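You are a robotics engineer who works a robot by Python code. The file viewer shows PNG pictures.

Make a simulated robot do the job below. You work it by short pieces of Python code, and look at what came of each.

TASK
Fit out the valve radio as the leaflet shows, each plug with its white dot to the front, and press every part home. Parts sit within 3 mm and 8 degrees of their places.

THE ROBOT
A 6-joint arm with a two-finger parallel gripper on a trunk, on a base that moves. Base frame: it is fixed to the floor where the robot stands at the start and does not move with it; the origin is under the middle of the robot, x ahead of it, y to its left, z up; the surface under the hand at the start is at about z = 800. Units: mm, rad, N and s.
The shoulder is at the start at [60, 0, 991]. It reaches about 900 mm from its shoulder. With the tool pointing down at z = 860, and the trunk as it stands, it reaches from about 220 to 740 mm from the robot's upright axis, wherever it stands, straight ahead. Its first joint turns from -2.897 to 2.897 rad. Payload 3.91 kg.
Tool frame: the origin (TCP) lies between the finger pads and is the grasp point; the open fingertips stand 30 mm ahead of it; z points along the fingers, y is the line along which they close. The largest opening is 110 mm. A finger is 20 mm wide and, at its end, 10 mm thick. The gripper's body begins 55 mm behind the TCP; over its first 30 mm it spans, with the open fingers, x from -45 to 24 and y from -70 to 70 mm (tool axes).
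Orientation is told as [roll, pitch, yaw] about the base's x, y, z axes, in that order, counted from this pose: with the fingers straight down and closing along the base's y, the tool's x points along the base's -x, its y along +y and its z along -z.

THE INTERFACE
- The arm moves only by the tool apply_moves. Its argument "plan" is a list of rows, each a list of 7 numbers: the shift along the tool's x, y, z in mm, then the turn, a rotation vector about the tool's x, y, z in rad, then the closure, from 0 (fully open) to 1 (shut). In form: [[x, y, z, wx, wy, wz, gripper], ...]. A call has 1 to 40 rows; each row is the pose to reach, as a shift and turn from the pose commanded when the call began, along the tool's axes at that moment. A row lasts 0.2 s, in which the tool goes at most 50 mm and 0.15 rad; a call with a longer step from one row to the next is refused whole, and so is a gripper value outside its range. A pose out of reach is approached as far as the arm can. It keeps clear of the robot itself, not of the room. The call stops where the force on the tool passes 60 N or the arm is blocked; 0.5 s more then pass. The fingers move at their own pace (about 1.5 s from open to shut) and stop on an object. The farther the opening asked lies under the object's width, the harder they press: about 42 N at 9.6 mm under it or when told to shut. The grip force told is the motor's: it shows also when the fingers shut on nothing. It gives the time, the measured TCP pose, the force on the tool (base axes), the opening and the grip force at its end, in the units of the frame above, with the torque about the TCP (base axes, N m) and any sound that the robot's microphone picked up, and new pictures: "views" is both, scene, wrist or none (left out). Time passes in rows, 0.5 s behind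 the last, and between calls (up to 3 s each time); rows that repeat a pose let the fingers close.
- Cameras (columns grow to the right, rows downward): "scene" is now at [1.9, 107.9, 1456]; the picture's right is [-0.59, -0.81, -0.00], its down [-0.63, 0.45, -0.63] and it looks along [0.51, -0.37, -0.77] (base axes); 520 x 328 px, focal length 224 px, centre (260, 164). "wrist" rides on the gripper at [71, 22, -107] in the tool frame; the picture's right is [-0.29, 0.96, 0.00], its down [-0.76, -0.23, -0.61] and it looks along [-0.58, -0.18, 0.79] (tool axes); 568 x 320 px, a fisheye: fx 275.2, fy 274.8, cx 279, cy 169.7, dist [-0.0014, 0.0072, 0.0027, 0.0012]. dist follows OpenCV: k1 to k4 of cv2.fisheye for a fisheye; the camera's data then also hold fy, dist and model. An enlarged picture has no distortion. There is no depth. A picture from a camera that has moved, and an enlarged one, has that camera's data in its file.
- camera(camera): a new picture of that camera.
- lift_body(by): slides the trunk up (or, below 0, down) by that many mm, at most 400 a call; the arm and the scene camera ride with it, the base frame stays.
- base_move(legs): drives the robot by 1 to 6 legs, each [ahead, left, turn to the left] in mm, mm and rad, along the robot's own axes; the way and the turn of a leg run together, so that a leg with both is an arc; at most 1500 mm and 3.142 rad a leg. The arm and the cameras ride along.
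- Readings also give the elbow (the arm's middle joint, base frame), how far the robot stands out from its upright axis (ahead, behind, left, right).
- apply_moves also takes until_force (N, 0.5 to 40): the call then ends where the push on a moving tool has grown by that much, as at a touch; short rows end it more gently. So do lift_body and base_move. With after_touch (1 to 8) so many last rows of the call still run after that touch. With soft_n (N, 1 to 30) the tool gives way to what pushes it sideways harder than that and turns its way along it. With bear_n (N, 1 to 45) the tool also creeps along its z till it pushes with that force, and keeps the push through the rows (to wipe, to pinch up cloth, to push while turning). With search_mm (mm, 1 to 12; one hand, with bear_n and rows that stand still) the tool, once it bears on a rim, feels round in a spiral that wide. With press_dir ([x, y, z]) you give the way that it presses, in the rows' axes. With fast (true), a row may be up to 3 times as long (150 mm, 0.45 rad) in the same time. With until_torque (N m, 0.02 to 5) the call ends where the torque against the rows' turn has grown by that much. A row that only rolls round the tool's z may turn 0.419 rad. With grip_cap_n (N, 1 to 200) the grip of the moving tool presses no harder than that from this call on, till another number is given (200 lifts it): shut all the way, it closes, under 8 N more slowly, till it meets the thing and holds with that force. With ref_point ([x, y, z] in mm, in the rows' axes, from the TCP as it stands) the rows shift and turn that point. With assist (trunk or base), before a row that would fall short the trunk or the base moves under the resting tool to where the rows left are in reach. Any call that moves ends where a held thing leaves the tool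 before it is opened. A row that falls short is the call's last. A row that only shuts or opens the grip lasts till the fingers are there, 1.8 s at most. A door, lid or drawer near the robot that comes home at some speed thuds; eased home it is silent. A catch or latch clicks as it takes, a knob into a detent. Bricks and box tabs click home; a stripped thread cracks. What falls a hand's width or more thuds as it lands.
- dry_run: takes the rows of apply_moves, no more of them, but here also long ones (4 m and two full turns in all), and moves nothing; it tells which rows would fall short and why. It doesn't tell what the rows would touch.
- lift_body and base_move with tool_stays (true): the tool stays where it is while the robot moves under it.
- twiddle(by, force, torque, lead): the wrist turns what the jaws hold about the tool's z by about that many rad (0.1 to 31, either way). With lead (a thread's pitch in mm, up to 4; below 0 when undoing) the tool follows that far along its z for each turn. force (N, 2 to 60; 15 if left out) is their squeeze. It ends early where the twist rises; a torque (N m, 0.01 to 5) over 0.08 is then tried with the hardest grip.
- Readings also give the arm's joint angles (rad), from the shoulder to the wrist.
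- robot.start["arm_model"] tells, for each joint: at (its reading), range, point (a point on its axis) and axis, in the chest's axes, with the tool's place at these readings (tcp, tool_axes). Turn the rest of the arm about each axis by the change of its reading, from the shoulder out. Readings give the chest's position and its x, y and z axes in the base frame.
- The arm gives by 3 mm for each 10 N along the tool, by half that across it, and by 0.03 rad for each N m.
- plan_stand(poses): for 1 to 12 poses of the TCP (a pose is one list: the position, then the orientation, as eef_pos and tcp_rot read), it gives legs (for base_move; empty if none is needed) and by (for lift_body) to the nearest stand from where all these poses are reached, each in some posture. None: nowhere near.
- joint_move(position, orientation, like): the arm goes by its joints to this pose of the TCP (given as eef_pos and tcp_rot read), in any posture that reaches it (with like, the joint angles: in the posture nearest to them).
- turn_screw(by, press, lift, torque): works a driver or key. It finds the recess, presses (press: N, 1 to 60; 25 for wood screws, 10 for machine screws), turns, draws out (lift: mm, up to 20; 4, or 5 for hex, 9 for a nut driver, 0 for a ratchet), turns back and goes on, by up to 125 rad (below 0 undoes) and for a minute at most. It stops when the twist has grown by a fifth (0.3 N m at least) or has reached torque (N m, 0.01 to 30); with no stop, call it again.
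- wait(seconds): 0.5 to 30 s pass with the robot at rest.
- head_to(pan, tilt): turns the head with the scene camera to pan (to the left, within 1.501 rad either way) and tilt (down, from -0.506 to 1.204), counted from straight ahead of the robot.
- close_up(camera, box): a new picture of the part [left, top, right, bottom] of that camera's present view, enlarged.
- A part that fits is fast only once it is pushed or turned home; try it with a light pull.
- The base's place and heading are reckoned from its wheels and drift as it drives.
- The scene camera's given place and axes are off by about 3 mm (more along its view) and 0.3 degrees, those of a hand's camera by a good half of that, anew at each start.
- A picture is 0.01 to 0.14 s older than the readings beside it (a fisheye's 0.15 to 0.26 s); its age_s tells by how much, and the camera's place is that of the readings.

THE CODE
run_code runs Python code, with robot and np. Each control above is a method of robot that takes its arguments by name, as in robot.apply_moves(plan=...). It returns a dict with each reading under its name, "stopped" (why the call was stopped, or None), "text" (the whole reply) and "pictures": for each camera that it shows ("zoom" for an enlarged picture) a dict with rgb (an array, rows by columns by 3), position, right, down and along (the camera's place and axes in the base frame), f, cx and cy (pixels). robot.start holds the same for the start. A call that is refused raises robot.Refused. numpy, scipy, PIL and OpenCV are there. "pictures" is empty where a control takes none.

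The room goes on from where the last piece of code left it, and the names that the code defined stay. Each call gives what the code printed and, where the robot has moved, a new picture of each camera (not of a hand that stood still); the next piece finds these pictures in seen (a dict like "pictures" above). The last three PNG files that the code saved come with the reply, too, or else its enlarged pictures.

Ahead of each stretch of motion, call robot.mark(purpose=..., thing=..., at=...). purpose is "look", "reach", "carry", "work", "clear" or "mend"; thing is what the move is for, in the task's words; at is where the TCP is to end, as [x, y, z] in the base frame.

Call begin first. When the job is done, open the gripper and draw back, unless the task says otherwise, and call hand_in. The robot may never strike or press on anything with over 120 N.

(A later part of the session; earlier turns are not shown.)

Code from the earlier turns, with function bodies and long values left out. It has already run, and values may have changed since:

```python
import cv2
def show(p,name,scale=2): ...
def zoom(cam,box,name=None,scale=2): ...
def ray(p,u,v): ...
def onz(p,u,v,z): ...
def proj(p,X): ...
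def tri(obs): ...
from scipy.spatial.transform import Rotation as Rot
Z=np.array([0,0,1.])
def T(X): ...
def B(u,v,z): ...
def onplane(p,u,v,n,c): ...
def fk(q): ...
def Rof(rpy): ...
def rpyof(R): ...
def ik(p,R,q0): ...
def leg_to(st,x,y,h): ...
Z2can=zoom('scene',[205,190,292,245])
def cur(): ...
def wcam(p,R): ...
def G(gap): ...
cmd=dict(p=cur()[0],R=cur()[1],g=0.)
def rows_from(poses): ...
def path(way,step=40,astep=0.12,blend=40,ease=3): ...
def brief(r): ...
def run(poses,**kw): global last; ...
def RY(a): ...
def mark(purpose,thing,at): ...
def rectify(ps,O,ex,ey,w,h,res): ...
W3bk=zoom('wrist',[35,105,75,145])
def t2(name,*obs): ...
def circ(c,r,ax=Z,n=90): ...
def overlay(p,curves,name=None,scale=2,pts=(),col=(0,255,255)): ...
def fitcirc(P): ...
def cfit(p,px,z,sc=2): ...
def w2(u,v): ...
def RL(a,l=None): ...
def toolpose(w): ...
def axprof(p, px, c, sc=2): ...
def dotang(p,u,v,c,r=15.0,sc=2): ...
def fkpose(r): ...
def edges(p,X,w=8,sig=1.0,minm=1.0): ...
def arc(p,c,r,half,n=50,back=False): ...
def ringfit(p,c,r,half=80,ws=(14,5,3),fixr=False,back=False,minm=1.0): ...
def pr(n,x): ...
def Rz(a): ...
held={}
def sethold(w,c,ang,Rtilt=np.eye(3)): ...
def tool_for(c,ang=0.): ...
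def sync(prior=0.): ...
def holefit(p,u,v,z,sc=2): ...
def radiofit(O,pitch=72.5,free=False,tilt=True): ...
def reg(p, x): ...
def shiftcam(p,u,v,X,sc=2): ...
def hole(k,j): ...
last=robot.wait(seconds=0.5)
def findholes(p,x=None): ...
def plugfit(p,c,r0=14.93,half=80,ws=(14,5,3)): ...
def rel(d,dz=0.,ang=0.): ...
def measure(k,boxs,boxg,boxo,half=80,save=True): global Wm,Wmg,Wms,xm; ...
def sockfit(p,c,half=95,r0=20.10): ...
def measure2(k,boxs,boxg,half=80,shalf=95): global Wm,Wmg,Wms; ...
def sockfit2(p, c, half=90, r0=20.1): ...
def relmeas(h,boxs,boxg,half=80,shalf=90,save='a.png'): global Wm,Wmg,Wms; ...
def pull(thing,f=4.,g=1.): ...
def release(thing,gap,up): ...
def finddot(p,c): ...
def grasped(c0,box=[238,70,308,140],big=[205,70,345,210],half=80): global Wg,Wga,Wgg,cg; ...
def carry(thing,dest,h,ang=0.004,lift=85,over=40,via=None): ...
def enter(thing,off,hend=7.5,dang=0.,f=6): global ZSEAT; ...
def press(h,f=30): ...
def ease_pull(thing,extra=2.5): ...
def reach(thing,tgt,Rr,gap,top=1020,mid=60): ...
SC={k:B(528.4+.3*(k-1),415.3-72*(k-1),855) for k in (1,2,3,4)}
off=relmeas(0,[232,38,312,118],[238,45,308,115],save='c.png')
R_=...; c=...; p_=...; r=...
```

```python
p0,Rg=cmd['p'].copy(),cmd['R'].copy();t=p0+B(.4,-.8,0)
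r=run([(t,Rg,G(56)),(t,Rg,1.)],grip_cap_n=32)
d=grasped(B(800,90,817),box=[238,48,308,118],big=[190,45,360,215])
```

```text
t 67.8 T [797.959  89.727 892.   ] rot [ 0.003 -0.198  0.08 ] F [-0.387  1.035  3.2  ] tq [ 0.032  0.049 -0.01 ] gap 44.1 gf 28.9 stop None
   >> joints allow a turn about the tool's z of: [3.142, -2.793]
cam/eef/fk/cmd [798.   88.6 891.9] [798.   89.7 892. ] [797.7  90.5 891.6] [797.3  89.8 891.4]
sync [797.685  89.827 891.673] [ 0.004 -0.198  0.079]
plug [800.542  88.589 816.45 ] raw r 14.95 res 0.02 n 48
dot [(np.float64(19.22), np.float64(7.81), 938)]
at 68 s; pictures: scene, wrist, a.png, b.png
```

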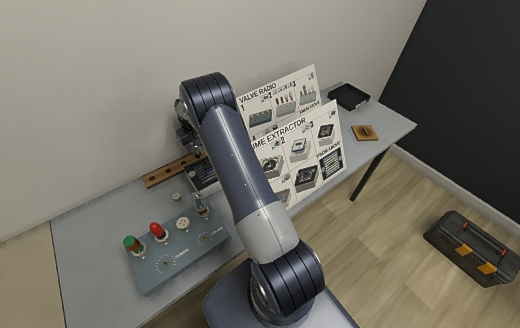

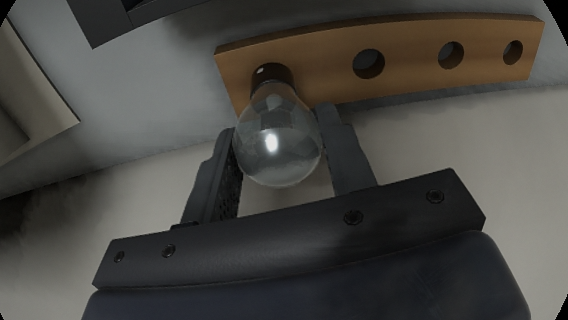

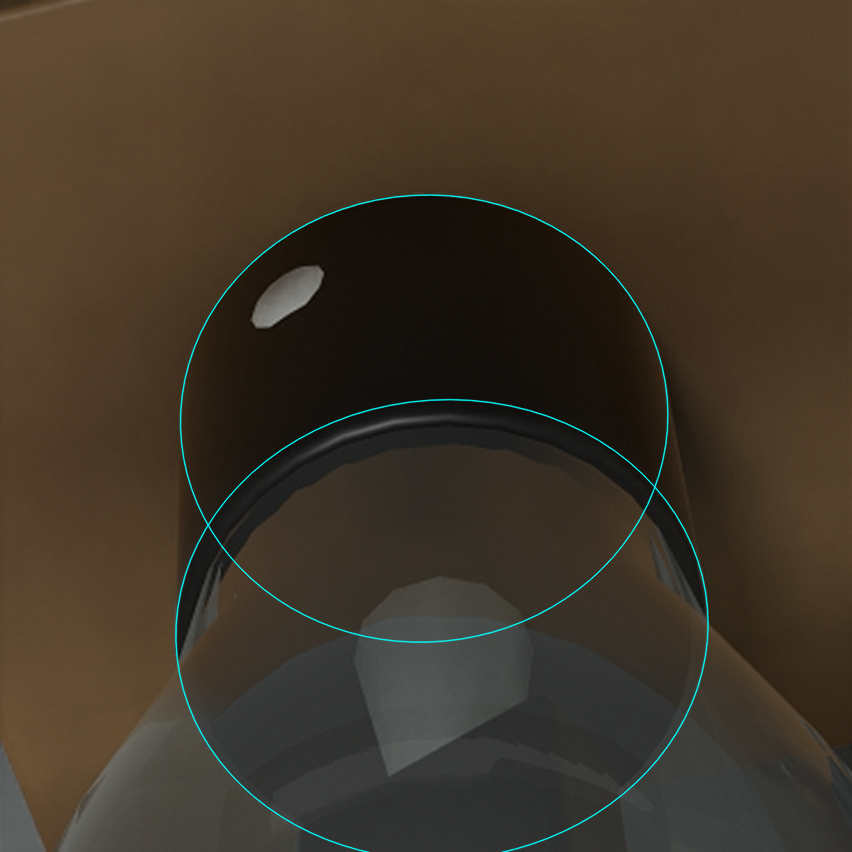

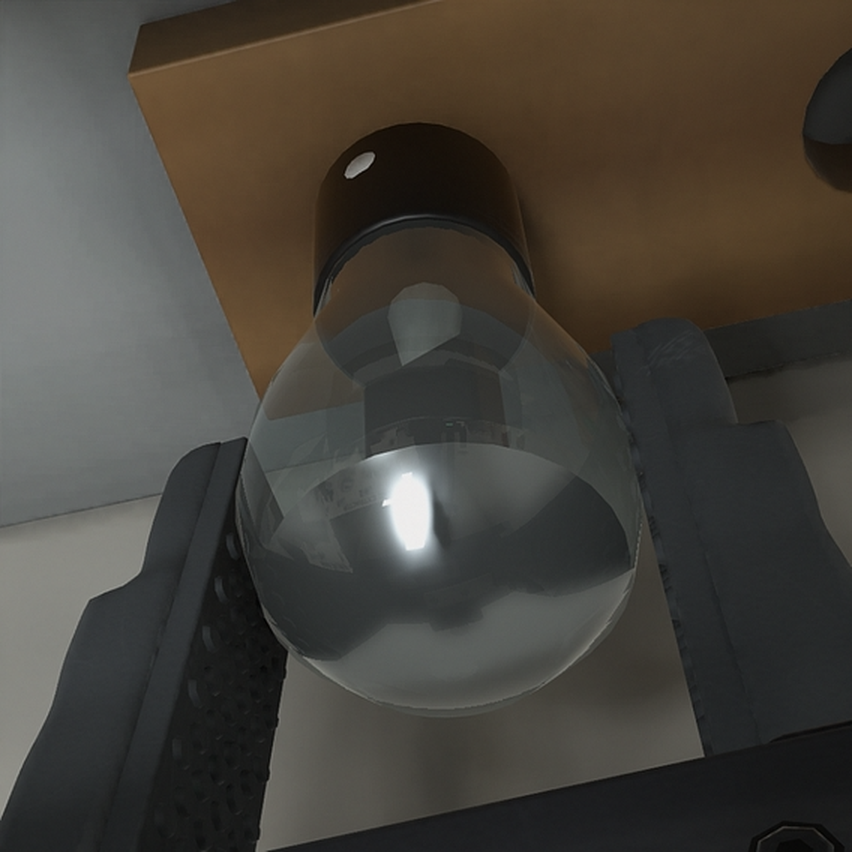

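```python
SC={k:B(528.4+.25*(k-1),415.5-71.7*(k-1),855) for k in (1,2,3,4)}
sethold(Wg,cg,np.radians(19.5))
r=carry('globe valve',SC[3],17,lift=135,over=85)
sync(2)
off=relmeas(17,[234,30,312,108],[238,48,308,118])
p_,R_=toolpose(Wm);c=plugfit(Wmg,p_+R_@held['p'],15.);print(finddot(Wmg,c),'axis',T((R_@held['R'])[:,2]))
```

```text
held [12.228 -0.627 74.453]
21 every row is in reach
t 72.0 T [526.832 273.69  948.   ] rot [ 0.006 -0.197 -0.257] F [ 0.418  0.978 -0.3  ] tq [ 0.004 -0.009 -0.01 ] gap 44.1 gf 28.7 stop None
   >> joints allow a turn about the tool's z of: [2.094, -3.84]
cam/eef/fk/cmd [527.3 274.7 948. ] [526.8 273.7 948. ] [527.  274.  946.5] [526.5 272.9 947.4]
sync [526.879 273.721 947.294] [ 0.006 -0.196 -0.258]
plug [529.956 273.926 872.275] raw r 14.97 res 0.02 n 50
in hand [12.174 -0.69  74.79 ]
sock [529.659 272.072 855.768] raw r 20.01 res 0.03 n 48
OFF [ 0.297  1.855 16.507]
plug [529.956 273.926 872.275] raw r 14.97 res 0.02 n 50
[(np.float64(0.24), np.float64(7.62), 1092)] axis [-0.002 -0.003  1.   ]
at 72 s; pictures: scene, wrist, a.png
```

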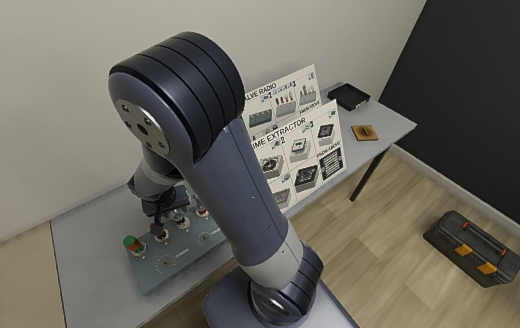

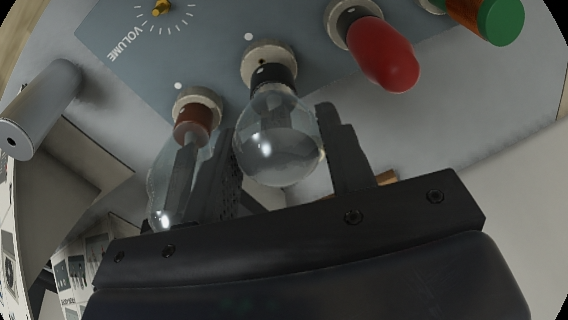

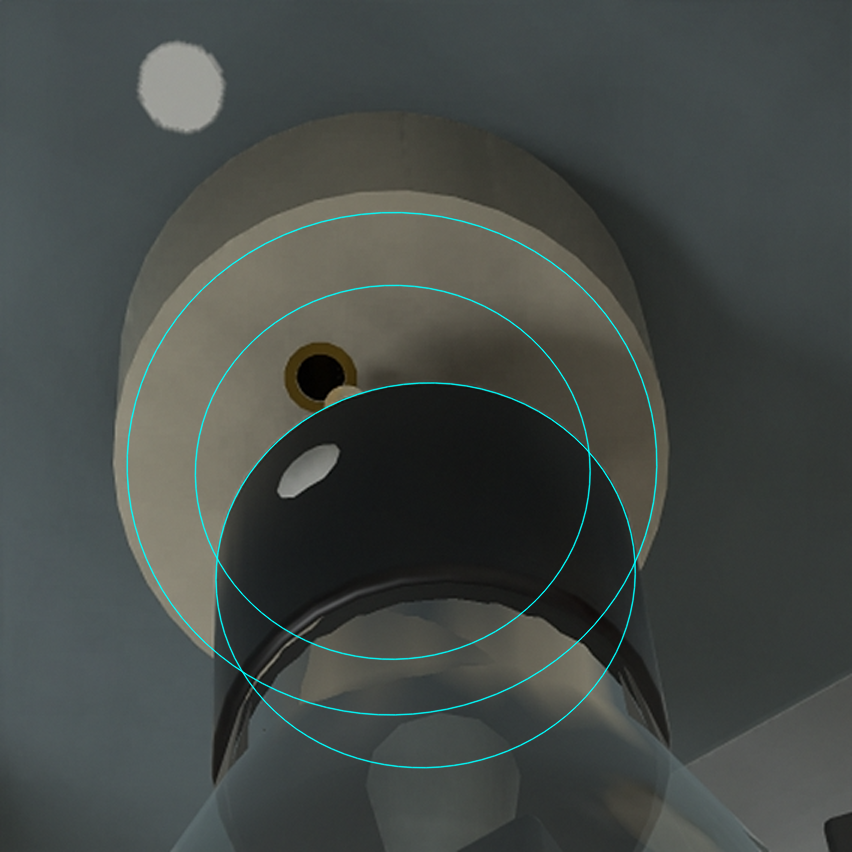

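```python
Wcan1=zoom('wrist',[0,55,100,165])
r=enter('globe valve',off)
if not r['stopped'] and abs(r['ft_force'][2])<5:
    r=press(7.5,28)
    off=relmeas(0,[232,40,314,122],[238,48,308,118])
else:
    off=relmeas(10,[232,36,314,118],[238,48,308,118])
```

```text
t 73.6 T [526.427 270.61  938.5  ] rot [ 0.007 -0.2   -0.259] F [ 1.205 -0.197  3.2  ] tq [-0.037 -0.107 -0.05 ] gap 44.1 gf 28.9 stop None
   >> joints allow a turn about the tool's z of: [2.094, -3.84]
z above seat 8.394909002021109
t 76.3 T [526.387 270.924 930.1  ] rot [ 0.006 -0.206 -0.256] F [-1.322 -1.635  1.1  ] tq [-0.058  0.028 -0.01 ] gap 44.3 gf 28.2 stop stopped in row 10: the force on the tool changed by as much as was asked; the commanded pose now lies on the row's line, as far along as the tool got
   >> joints allow a turn about the tool's z of: [2.094, -3.84]
   >> heard: snap
   >> stopped in row 10: the force on the tool changed by as much as was asked; the commanded pose now lies on the row's line, as far along as the tool got
z above seat -0.7482604809526947
plug [529.38  270.672 854.917] raw r 15.02 res 0.03 n 45
in hand [12.147 -1.332 74.184]
sock [529.488 270.537 854.825] raw r 20.09 res 0.02 n 49
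OFF [-0.108  0.135  0.091]
at 76 s; pictures: scene, wrist, a.png
```

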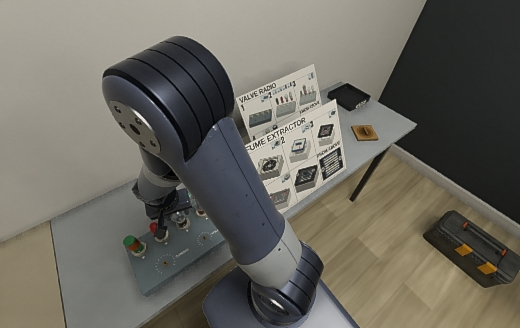

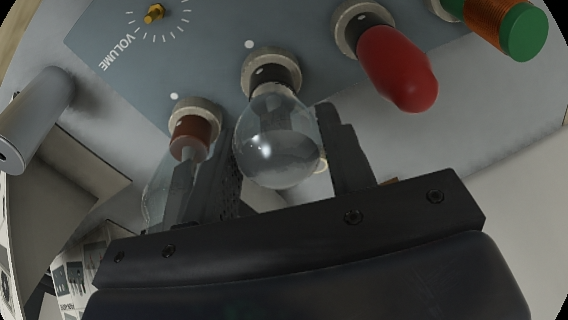

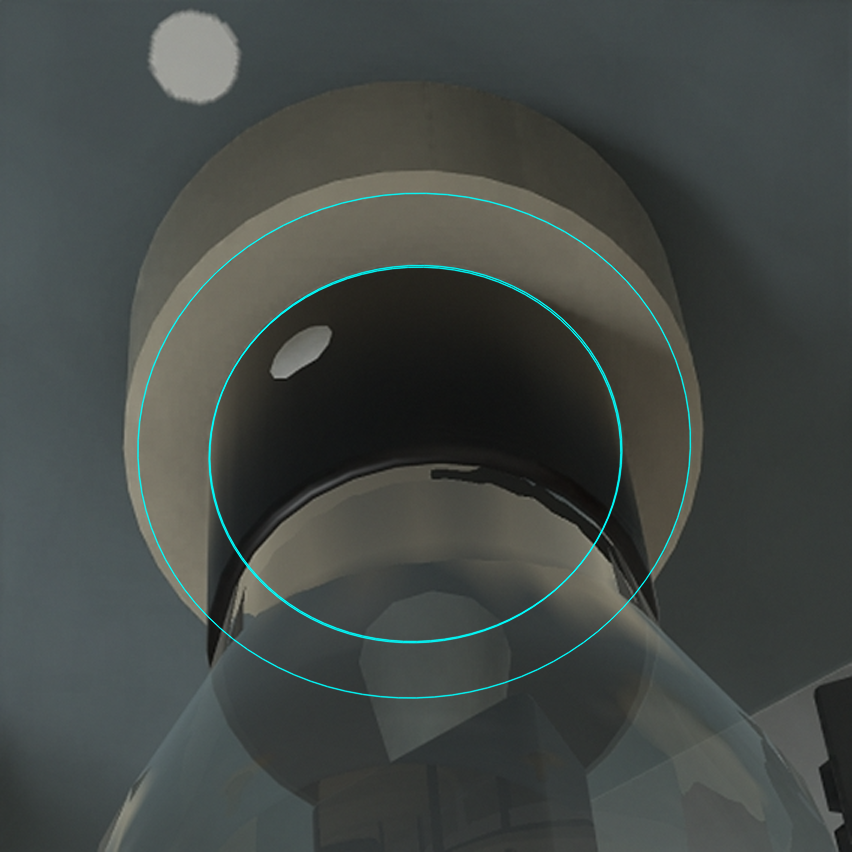

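```python
r=ease_pull('globe valve',1.6)
off=relmeas(0,[232,40,314,122],[238,48,308,118],save=None)
print('leaflet BL',T(onz(Z2can,748/2,400/2,801)))
print(cfit(Z2can,[(433,235),(460,180),(520,158),(580,178),(608,232),(585,290),(520,315),(458,292)],901))
overlay(Wcan1,[circ(B(417.9,81,z),23) for z in (801,901)],'a.png',1.5)
sync()
Rc=RL(-.45)
print(robot.dry_run(plan=rows_from([(cmd['p']+Z*90,cmd['R'],.5),(B(417,81,1020),Rc,.5),(B(417,81,890),Rc,.5),(B(417,81,1080),Rc,.5),(B(528,343,1080),Rc,.5),(B(528,343,925),Rc,.5)]))['text'])
```

```text
t 77.6 T [527.202 271.538 929.3  ] rot [ 0.002 -0.199 -0.254] F [-0.641 -0.974 -5.5  ] tq [-0.098  0.042 -0.04 ] gap 44.1 gf 29.2 stop None
   >> joints allow a turn about the tool's z of: [2.094, -3.84]
rose 0.15053829912221772
plug [529.468 270.972 856.408] raw r 15.09 res 0.06 n 46
in hand [12.433 -1.15  73.343]
sock [529.811 270.623 855.287] raw r 20.12 res 0.02 n 48
OFF [-0.343  0.349  1.121]
leaflet BL [377.82  30.48 801.  ]
(array([417.741,  80.826]), np.float64(23.69686891683486), np.float64(0.23462135354183308))
cam/eef/fk/cmd [527.4 272.5 930.8] [527.2 271.5 929.3] [527.3 272.9 930.1] [526.4 270.9 932.1]
sync [527.305 272.472 930.08 ] [ 0.002 -0.199 -0.255]
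every row is in reach
at 78 s; pictures: scene, wrist, a.png
```

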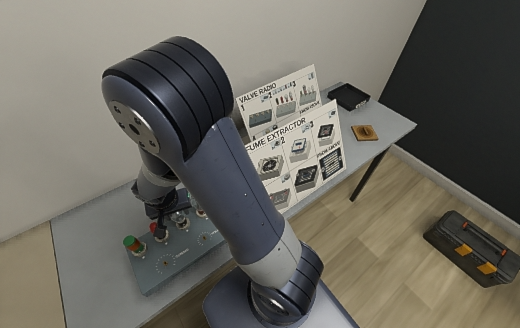

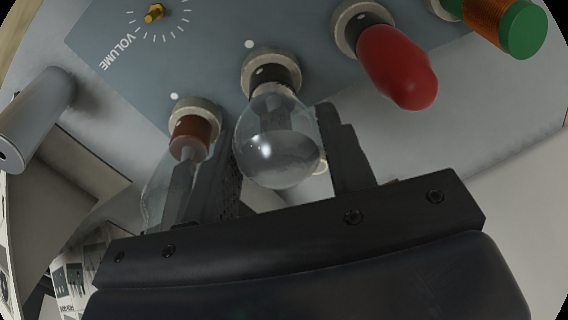

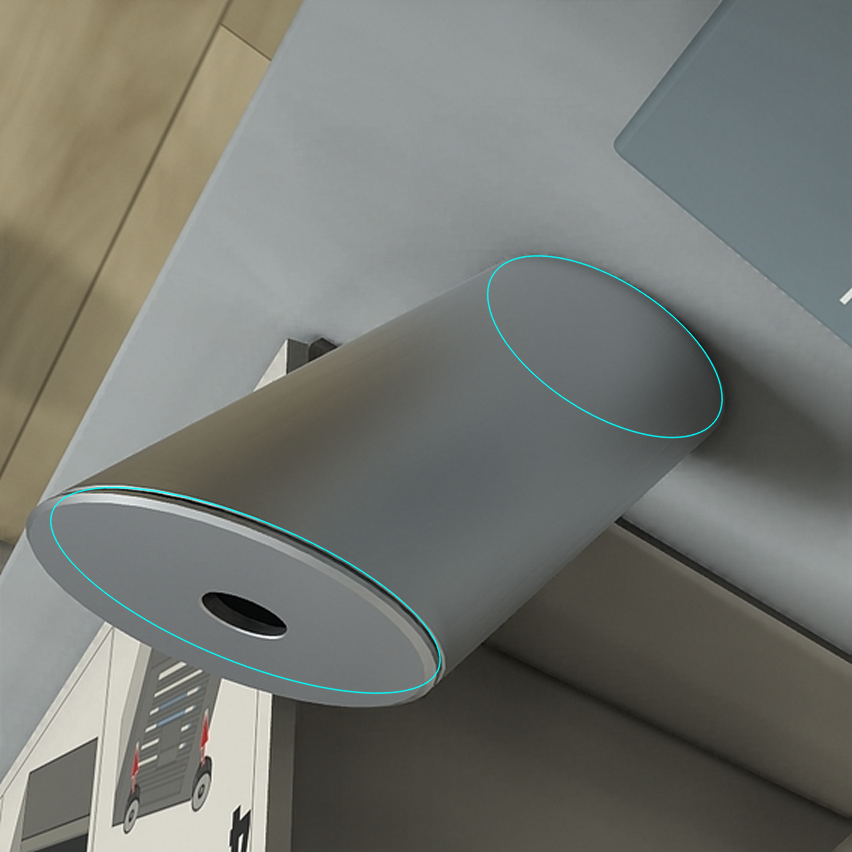

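```python
r=release('globe valve',55,88)
if not r['stopped']:
    r=reach('screening can',B(416.5,81.7,890),RL(-.45),64,top=1020,mid=55)
    W9=sync()
    W9g=zoom('wrist',[232,35,314,117],'b.png',1.5)
    W9a=zoom('wrist',[190,35,360,205],'a.png',1.5)
    p_,R_=toolpose(W9)
    x=ringfit(W9g,B(417.5,81,801),24,ws=(25,8,3),minm=.3);pr('bottom',x);print(R_.T@(x[0]-p_))
    x=ringfit(W9a,B(417.5,81,903),24,half=60,back=True,ws=(20,8,3));pr('top',x);print(R_.T@(x[0]-p_))
```

```text
cam/eef/fk/cmd [527.4 272.5 930.8] [527.2 271.5 929.3] [527.3 272.9 930.1] [527.3 272.5 930.1]
sync [527.305 272.472 930.08 ] [ 0.002 -0.199 -0.255]
t 80.8 T [ 526.241  273.073 1020.   ] rot [ 0.004 -0.202 -0.257] F [-0.087  0.18  -0.3  ] tq [0.014 0.018 0.   ] gap 55.0 gf 0.1 stop None
   >> joints allow a turn about the tool's z of: [2.094, -3.665]
cam/eef/fk/cmd [ 527.7  273.2 1021.4] [ 526.2  273.1 1020. ] [ 528.1  273.8 1020.5] [ 527.3  272.5 1018.1]
sync [ 527.427  272.958 1019.346] [ 0.004 -0.2   -0.256]
14 every row is in reach
t 83.9 T [415.186  80.843 891.2  ] rot [ 0.002 -0.193 -0.456] F [ 0.704 -0.771 -0.1  ] tq [-0.004  0.009  0.02 ] gap 64.0 gf 0.1 stop None
   >> joints allow a turn about the tool's z of: [2.443, -3.84]
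cam/eef/fk/cmd [416.4  80.9 891.4] [415.2  80.8 891.2] [416.4  81.3 891.1] [416.5  81.7 890. ]
sync [416.072  81.084 891.227] [ 0.002 -0.194 -0.454]
bottom [417.774  79.52  801.   ] r 23.81 res 0.02 n 50
[15.491 -0.899 89.099]
top [418.611  78.911 903.   ] r 22.82 res 0.03 n 29
[ -5.04   -0.818 -10.819]
at 84 s; pictures: scene, wrist, b.png, a.png
```

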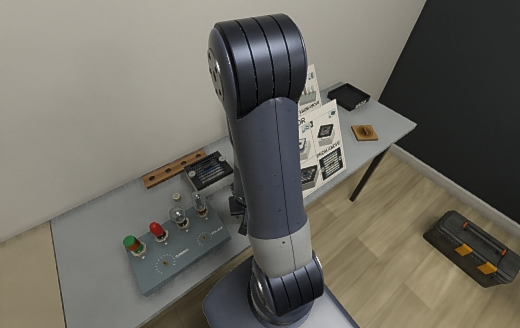

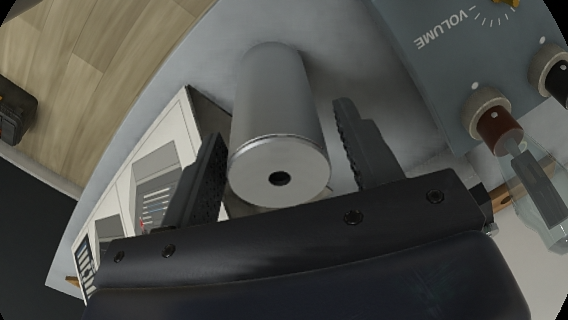

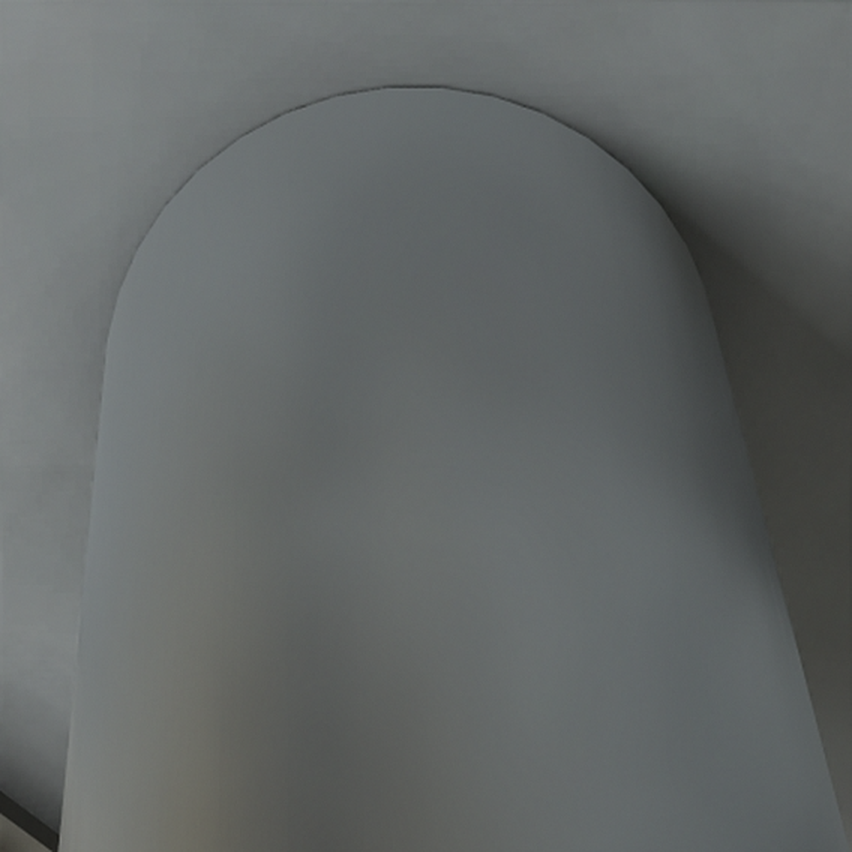

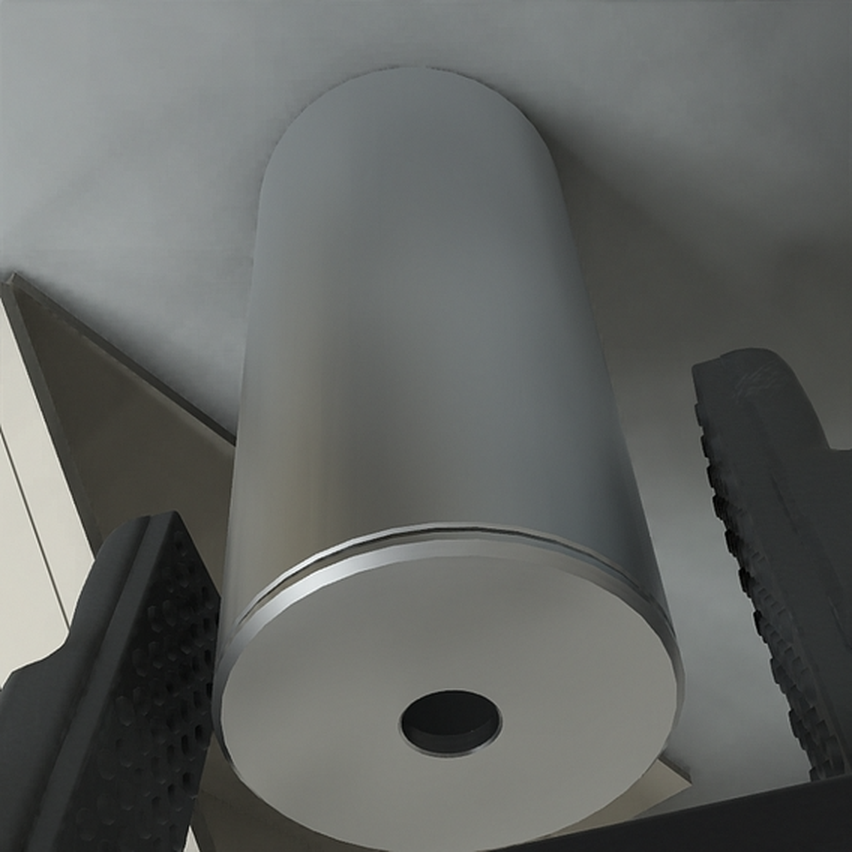

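```python
r=run([(cmd['p'],cmd['R'],1.)],grip_cap_n=32)
Wg=sync(2);Wgg=zoom('wrist',[232,35,314,117]);Wga=zoom('wrist',[190,35,360,205],'a.png',1.5)
p_,R_=toolpose(Wg)
for z in (799,800.5,802):
    x=ringfit(Wgg,p_+R_@np.array([15.5,-.8,89.3])*[1,1,0]+Z*(z-p_[2]),24,ws=(15,8,3),minm=.3);pr('bottom',x);print(R_.T@(x[0]-p_))
for z in (903,904,905):
    x=ringfit(Wga,x[0]*[1,1,0]+Z*z,22.8,half=60,back=True,ws=(12,6,3));pr('top',x);print(R_.T@(x[0]-p_))
```

```text
t 85.0 T [415.676  80.746 890.8  ] rot [ 0.    -0.193 -0.452] F [0.738 1.465 3.8  ] tq [ 0.062 -0.037  0.01 ] gap 46.9 gf 29.5 stop None
   >> mean force: [0.16, -0.08, 0.41]
   >> joints allow a turn about the tool's z of: [2.443, -3.84]
cam/eef/fk/cmd [416.8  80.9 891. ] [415.7  80.7 890.8] [417.1  81.6 890.6] [416.1  81.1 891.2]
sync [416.473  81.16  890.902] [ 0.001 -0.194 -0.453]
bottom [419.169  79.015 799.   ] r 24.14 res 0.02 n 50
[14.728 -0.865 90.897]
bottom [418.568  79.511 800.5  ] r 23.94 res 0.02 n 50
[15.184 -0.679 89.28 ]
bottom [417.966  80.01  802.   ] r 23.75 res 0.02 n 50
[15.642 -0.491 87.662]
top [419.335  78.936 903.   ] r 23.16 res 0.03 n 24
[ -5.365  -0.685 -11.144]
top [418.331  79.762 904.   ] r 22.93 res 0.02 n 22
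[ -4.316  -0.379 -12.367]
top [417.488  80.467 905.   ] r 22.56 res 0.02 n 22
[ -3.461  -0.111 -13.552]
at 85 s; pictures: scene, wrist, a.png
```

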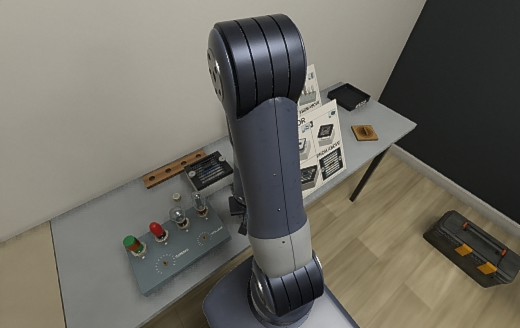

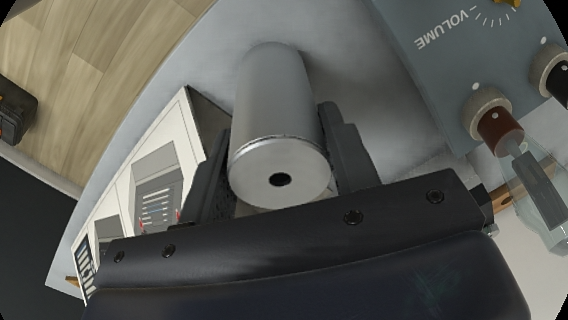

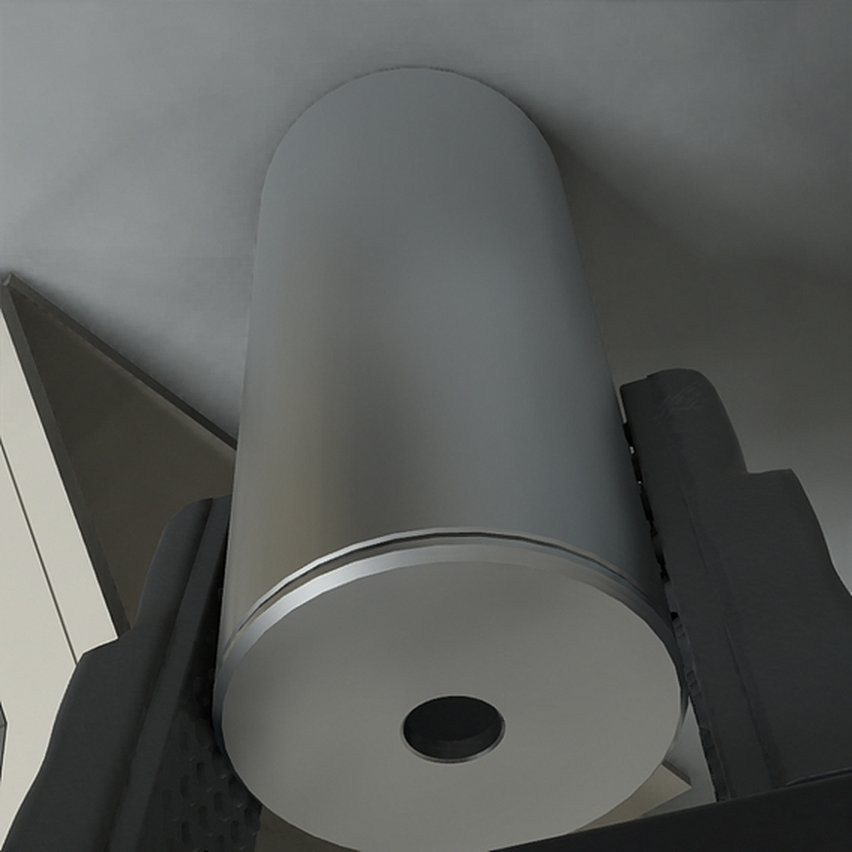

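```python
sethold(Wg,B(418.57,79.51,800.5),0.)
SC[2]=B(528.7,343.7,855)
p1,R1=tool_for(SC[2]+Z*92,0.2);p0,Rg=cmd['p'].copy(),cmd['R'].copy()
mark('carry','screening can',p1-Z*107)
pl=path([(p0+Z*140,Rg,1.),(p1+Z*32,R1,1.),(p1+Z*3,R1,1.)],blend=70,ease=3)+[(p1+Z*d,R1,1.) for d in (.7,0)]
t=robot.dry_run(plan=rows_from(pl))['text'];print(len(pl),t)
for p,R,g in pl:
    c=T(p+R@held['p']);print(c.round(0),round(np.hypot(c[0]-529,c[1]-200)),round(np.hypot(c[0]-529,c[1]-271)))
assert 'every row' in t
r=run(pl)
W10=sync(2)
W10a=zoom('wrist',[215,0,330,115]);p_,R_=toolpose(W10);c=p_+R_@held['p'];print(T(c),T((R_@held['R'])[:,2]))
overlay(W10a,[circ(c,23.94),circ(SC[2],20.1),circ(SC[2],15)],'a.png',1.5)
Z10=zoom('scene',[115,185,195,250],'b.png',2)
```

```text
held [15.182 -0.679 89.28 ]
15 every row is in reach
[418.  80. 813.] 164 221
[418.  80. 839.] 164 221
[418.  80. 877.] 163 221
[422.  89. 914.] 154 211
[433. 114. 940.] 129 184
[447. 148. 950.] 97 148
[462. 184. 956.] 69 110
[477. 219. 961.] 56 74
[491. 254. 966.] 66 41
[506. 289. 971.] 92 29
[521. 325. 973.] 125 54
[529. 344. 963.] 144 73
[529. 344. 950.] 144 73
[529. 344. 948.] 144 73
[529. 344. 947.] 144 73
t 88.2 T [ 525.811  344.106 1036.   ] rot [ 0.005 -0.193 -0.253] F [ 0.09   0.043 -0.2  ] tq [-0.013  0.005 -0.01 ] gap 46.9 gf 28.9 stop None
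   >> joints allow a turn about the tool's z of: [1.92, -3.84]
cam/eef/fk/cmd [ 525.   343.9 1036.5] [ 525.8  344.1 1036. ] [ 525.8  344.5 1035.7] [ 526.7  344.8 1037.5]
sync [ 525.984  344.436 1036.49 ] [ 0.004 -0.193 -0.253]
[527.321 343.345 945.939] [-0.003 -0.005  1.   ]
at 88 s; pictures: scene, wrist, a.png, b.png
```

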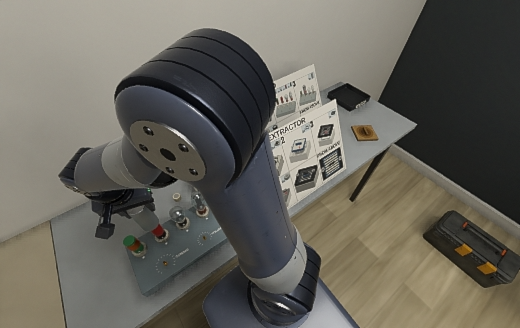

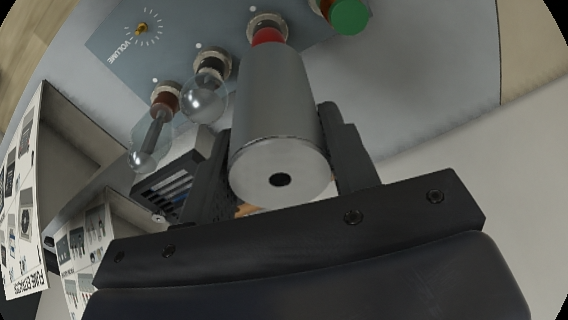

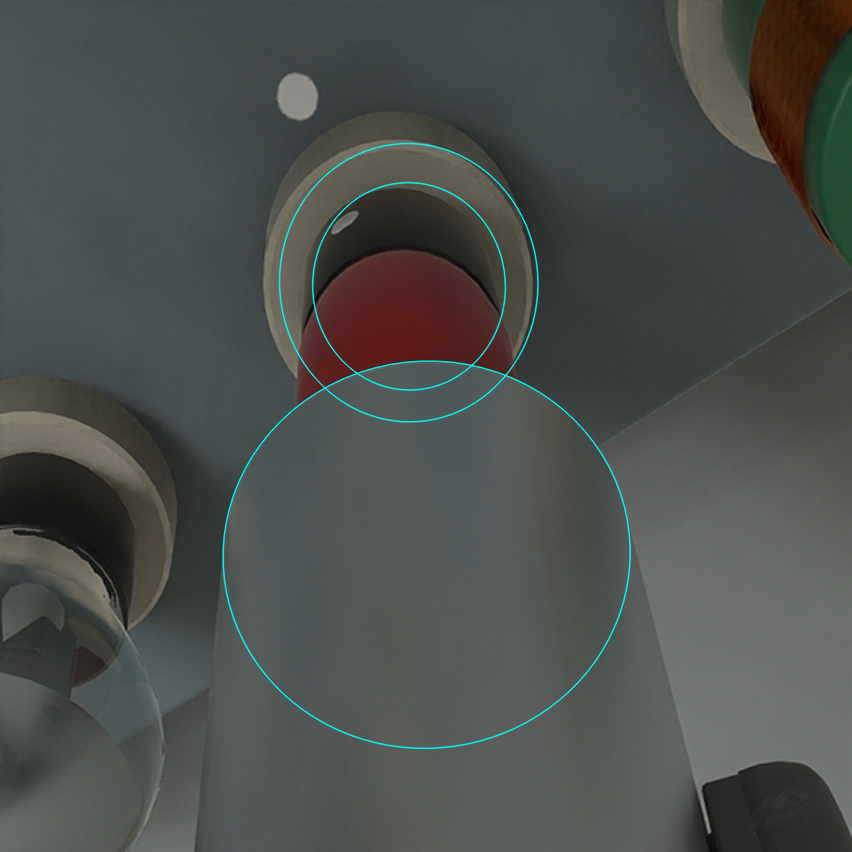

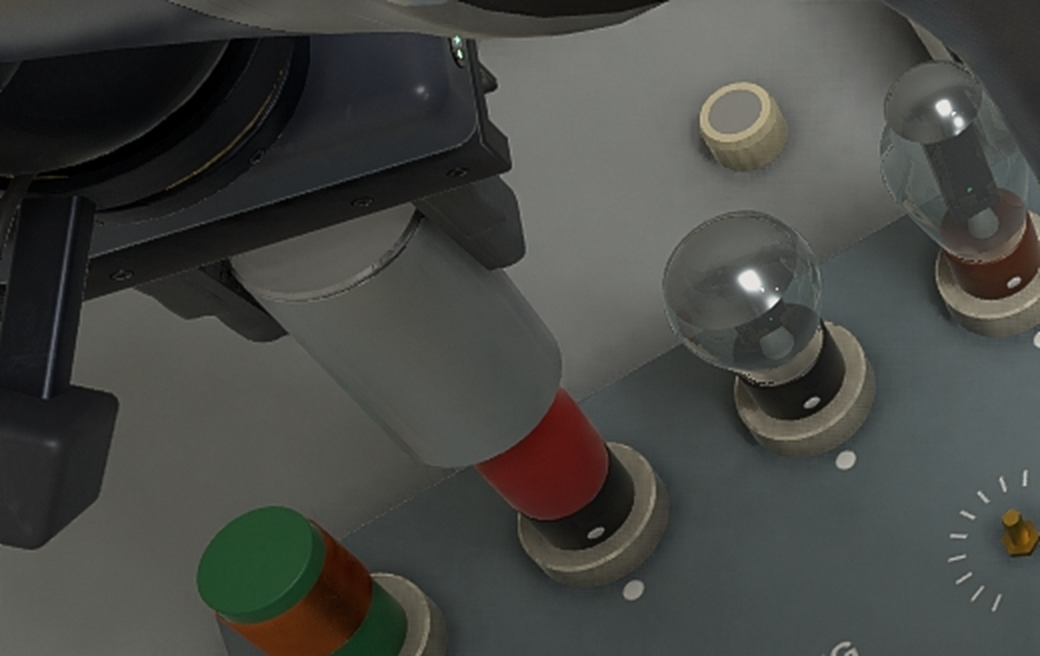

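```python
s=sockfit2(W10a,SC[2]);off=T(c-s);print(off)
ax=(R_@held['R'])[:,2];Rt=Rot.from_rotvec(np.cross(ax,Z)*.7).as_matrix()
p0,Rg=cmd['p'].copy(),cmd['R'].copy();Rn=Rt@Rg;pc=p0+Rg@held['p']-Rn@held['p']-B(off[0],off[1],0)
D=off[2]-7
pl=[(pc-Z*d,Rn,1.) for d in (3,10,22,38,54,68,D-6,D-2,D-.5,D)]
r=run(pl)
sync(2)
R0P=23.94
off=relmeas(7,[232,28,312,108],[232,35,314,117],shalf=55)
```

```text
sock [525.5   343.564 867.501] raw r 21.17 res 0.10 n 37
[ 1.821 -0.219 78.437]
t 90.5 T [523.749 343.779 964.7  ] rot [-0.005 -0.198 -0.251] F [ 0.447 -0.007  0.1  ] tq [0.023 0.044 0.02 ] gap 46.9 gf 28.8 stop None
   >> joints allow a turn about the tool's z of: [1.92, -4.014]
cam/eef/fk/cmd [523.9 344.2 965.2] [523.7 343.8 964.7] [524.6 345.1 965.2] [524.4 345.  965.1]
sync [524.269 344.687 965.072] [-0.003 -0.196 -0.252]
plug [526.517 342.589 874.167] raw r 23.88 res 0.03 n 44
in hand [15.116 -0.712 89.776]
sock [528.365 342.727 855.31 ] raw r 19.18 res 0.02 n 47
OFF [-1.849 -0.138 18.857]
at 91 s; pictures: scene, wrist, a.png
```

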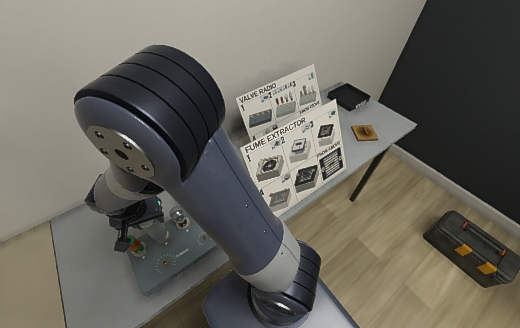

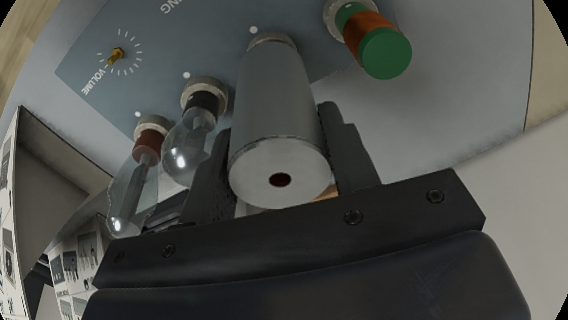

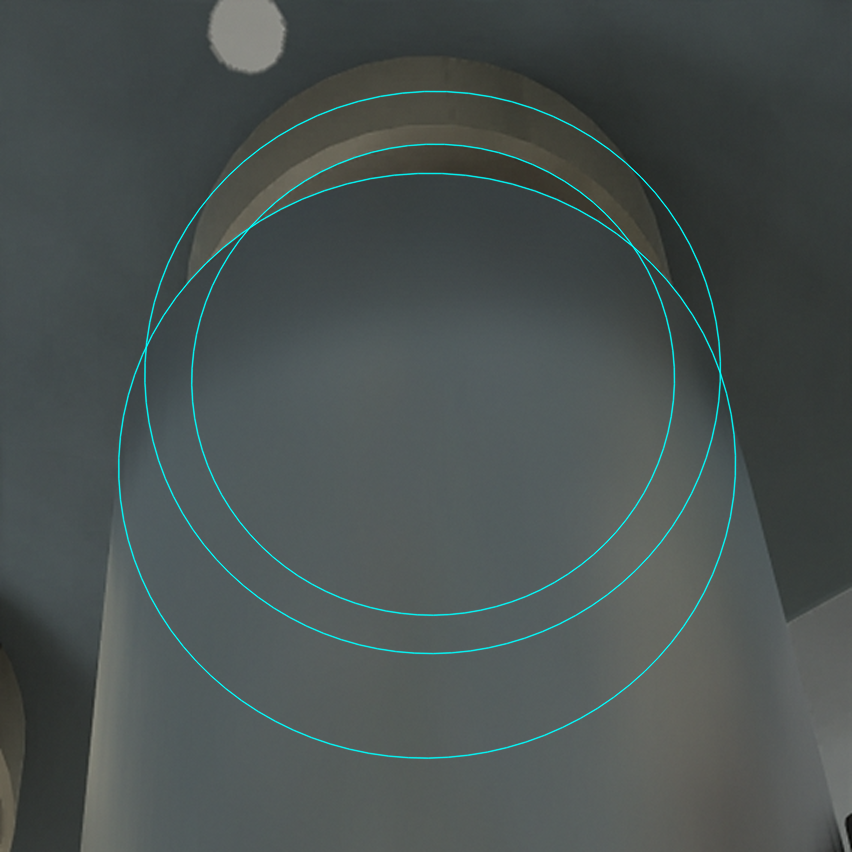

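```python
p0,Rg=cmd['p'].copy(),cmd['R'].copy();ZSEAT=p0[2]-off[2]-15.3
mark('work','screening can',p0-B(*off)-Z*15.3)
pl=[(p0+B(-off[0],-off[1],-d),Rg,1.) for d in (3,8,12.5,16,18.5,21,23,25)]
r=run(pl,until_force=6);print('z above seat',(fkpose(last)[0][2]+cur()[0][2])/2-ZSEAT)
Wms=zoom('wrist',[225,25,320,120],'a.png',1.5)
```

```text
t 92.5 T [526.398 344.499 940.5  ] rot [-0.009 -0.2   -0.251] F [ 1.274 -1.496  0.   ] tq [-0.144 -0.069  0.   ] gap 46.9 gf 28.2 stop None
   >> joints allow a turn about the tool's z of: [1.92, -4.014]
z above seat 9.525041034706305
at 92 s; pictures: scene, wrist, a.png
```

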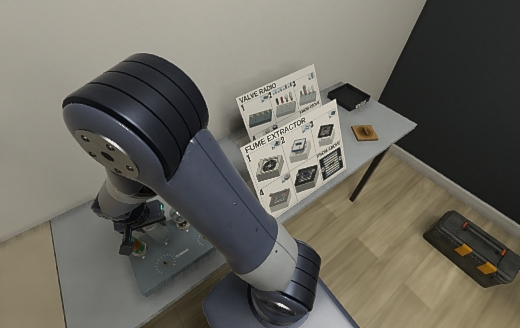

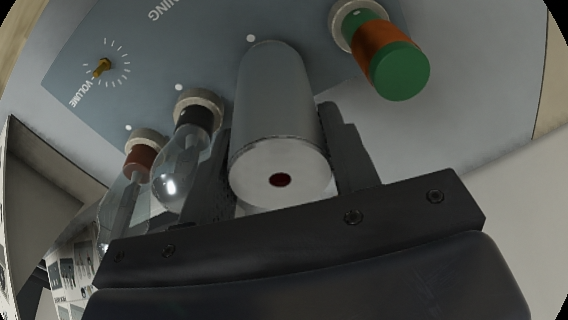

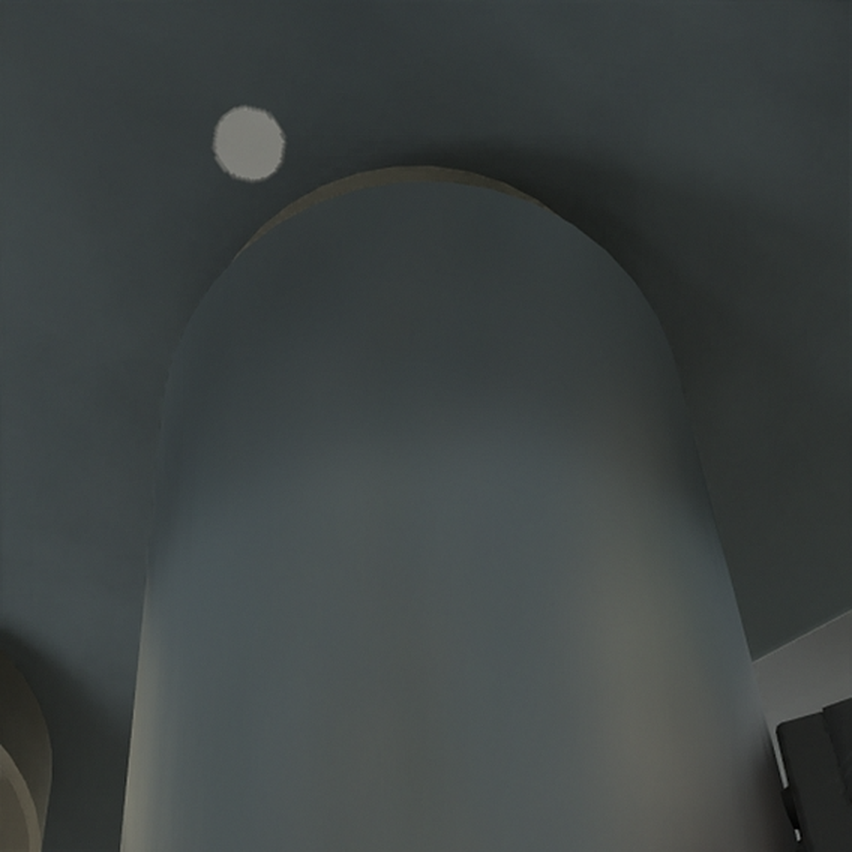

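```python
r=press(10.5,28)
Wms=zoom('wrist',[225,25,320,120],'a.png',1.5)
```

```text
t 95.0 T [524.106 343.729 922.7  ] rot [-0.004 -0.202 -0.25 ] F [ 1.828 -9.108 20.3  ] tq [ 0.003 -0.121  0.04 ] gap 47.2 gf 29.9 stop None
   >> joints allow a turn about the tool's z of: [1.92, -4.014]
   >> heard: snap
z above seat -7.4721811893557515
at 95 s; pictures: scene, wrist, a.png
```

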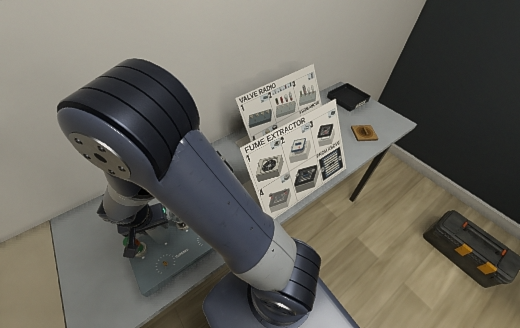

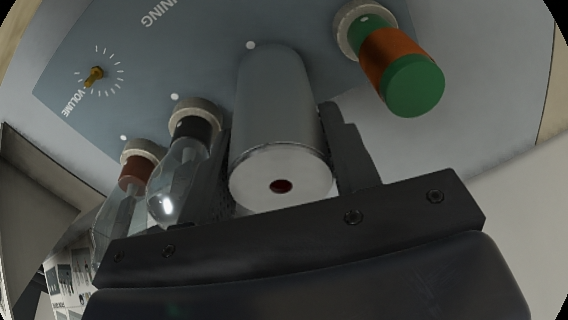

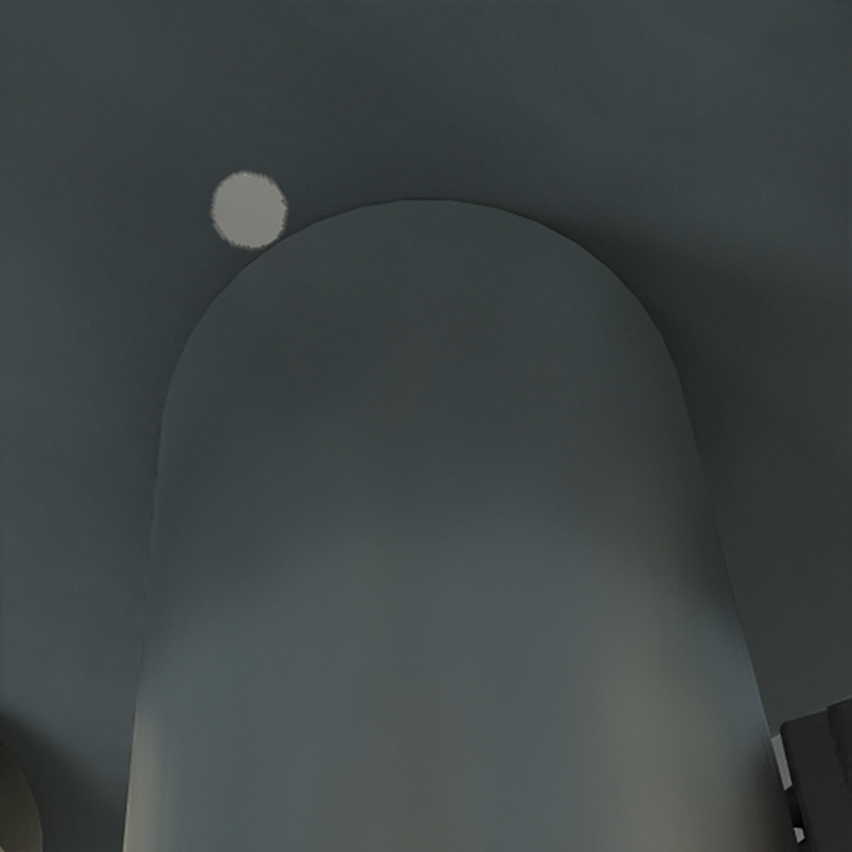

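```python
r=ease_pull('screening can',2.8)
Wm=sync();Wms=zoom('wrist',[225,25,320,120]);
c=plugfit(Wms,B(528.6,343,839.5),23.94,ws=(25,8,3),half=(-80,80))
g=cv2.GaussianBlur(Wms['rgb'],(0,0),.8).astype(int);m=(g.min(2)>105).astype(np.uint8);n,lab,st,ce=cv2.connectedComponentsWithStats(m)
for i in range(1,n):
    if st[i,4]>500: print(st[i],T(onz(Wms,ce[i,0]+.5,ce[i,1]+.5,c[2])-c))
overlay(Wms,[circ(c,23.94)],'a.png',1.5)
show(W3bk,'b.png',1.5)
```

```text
t 96.0 T [526.052 345.22  926.1  ] rot [-0.004 -0.197 -0.252] F [-0.007 -0.447 -0.1  ] tq [-0.054 -0.004  0.02 ] gap 46.6 gf 28.6 stop None
   >> joints allow a turn about the tool's z of: [1.92, -4.014]
   >> heard: pop
rose 1.6548546925185974
cam/eef/fk/cmd [526.1 344.9 927.7] [526.1 345.2 926.1] [525.7 344.  925.8] [526.1 344.8 927.4]
sync [525.87  344.517 926.374] [-0.004 -0.197 -0.252]
plug [529.176 343.287 844.164] raw r 24.58 res 0.03 n 50
[ 142  130   48   49 1814] [-27.696  -0.04    0.   ]
at 96 s; pictures: scene, wrist, a.png, b.png
```

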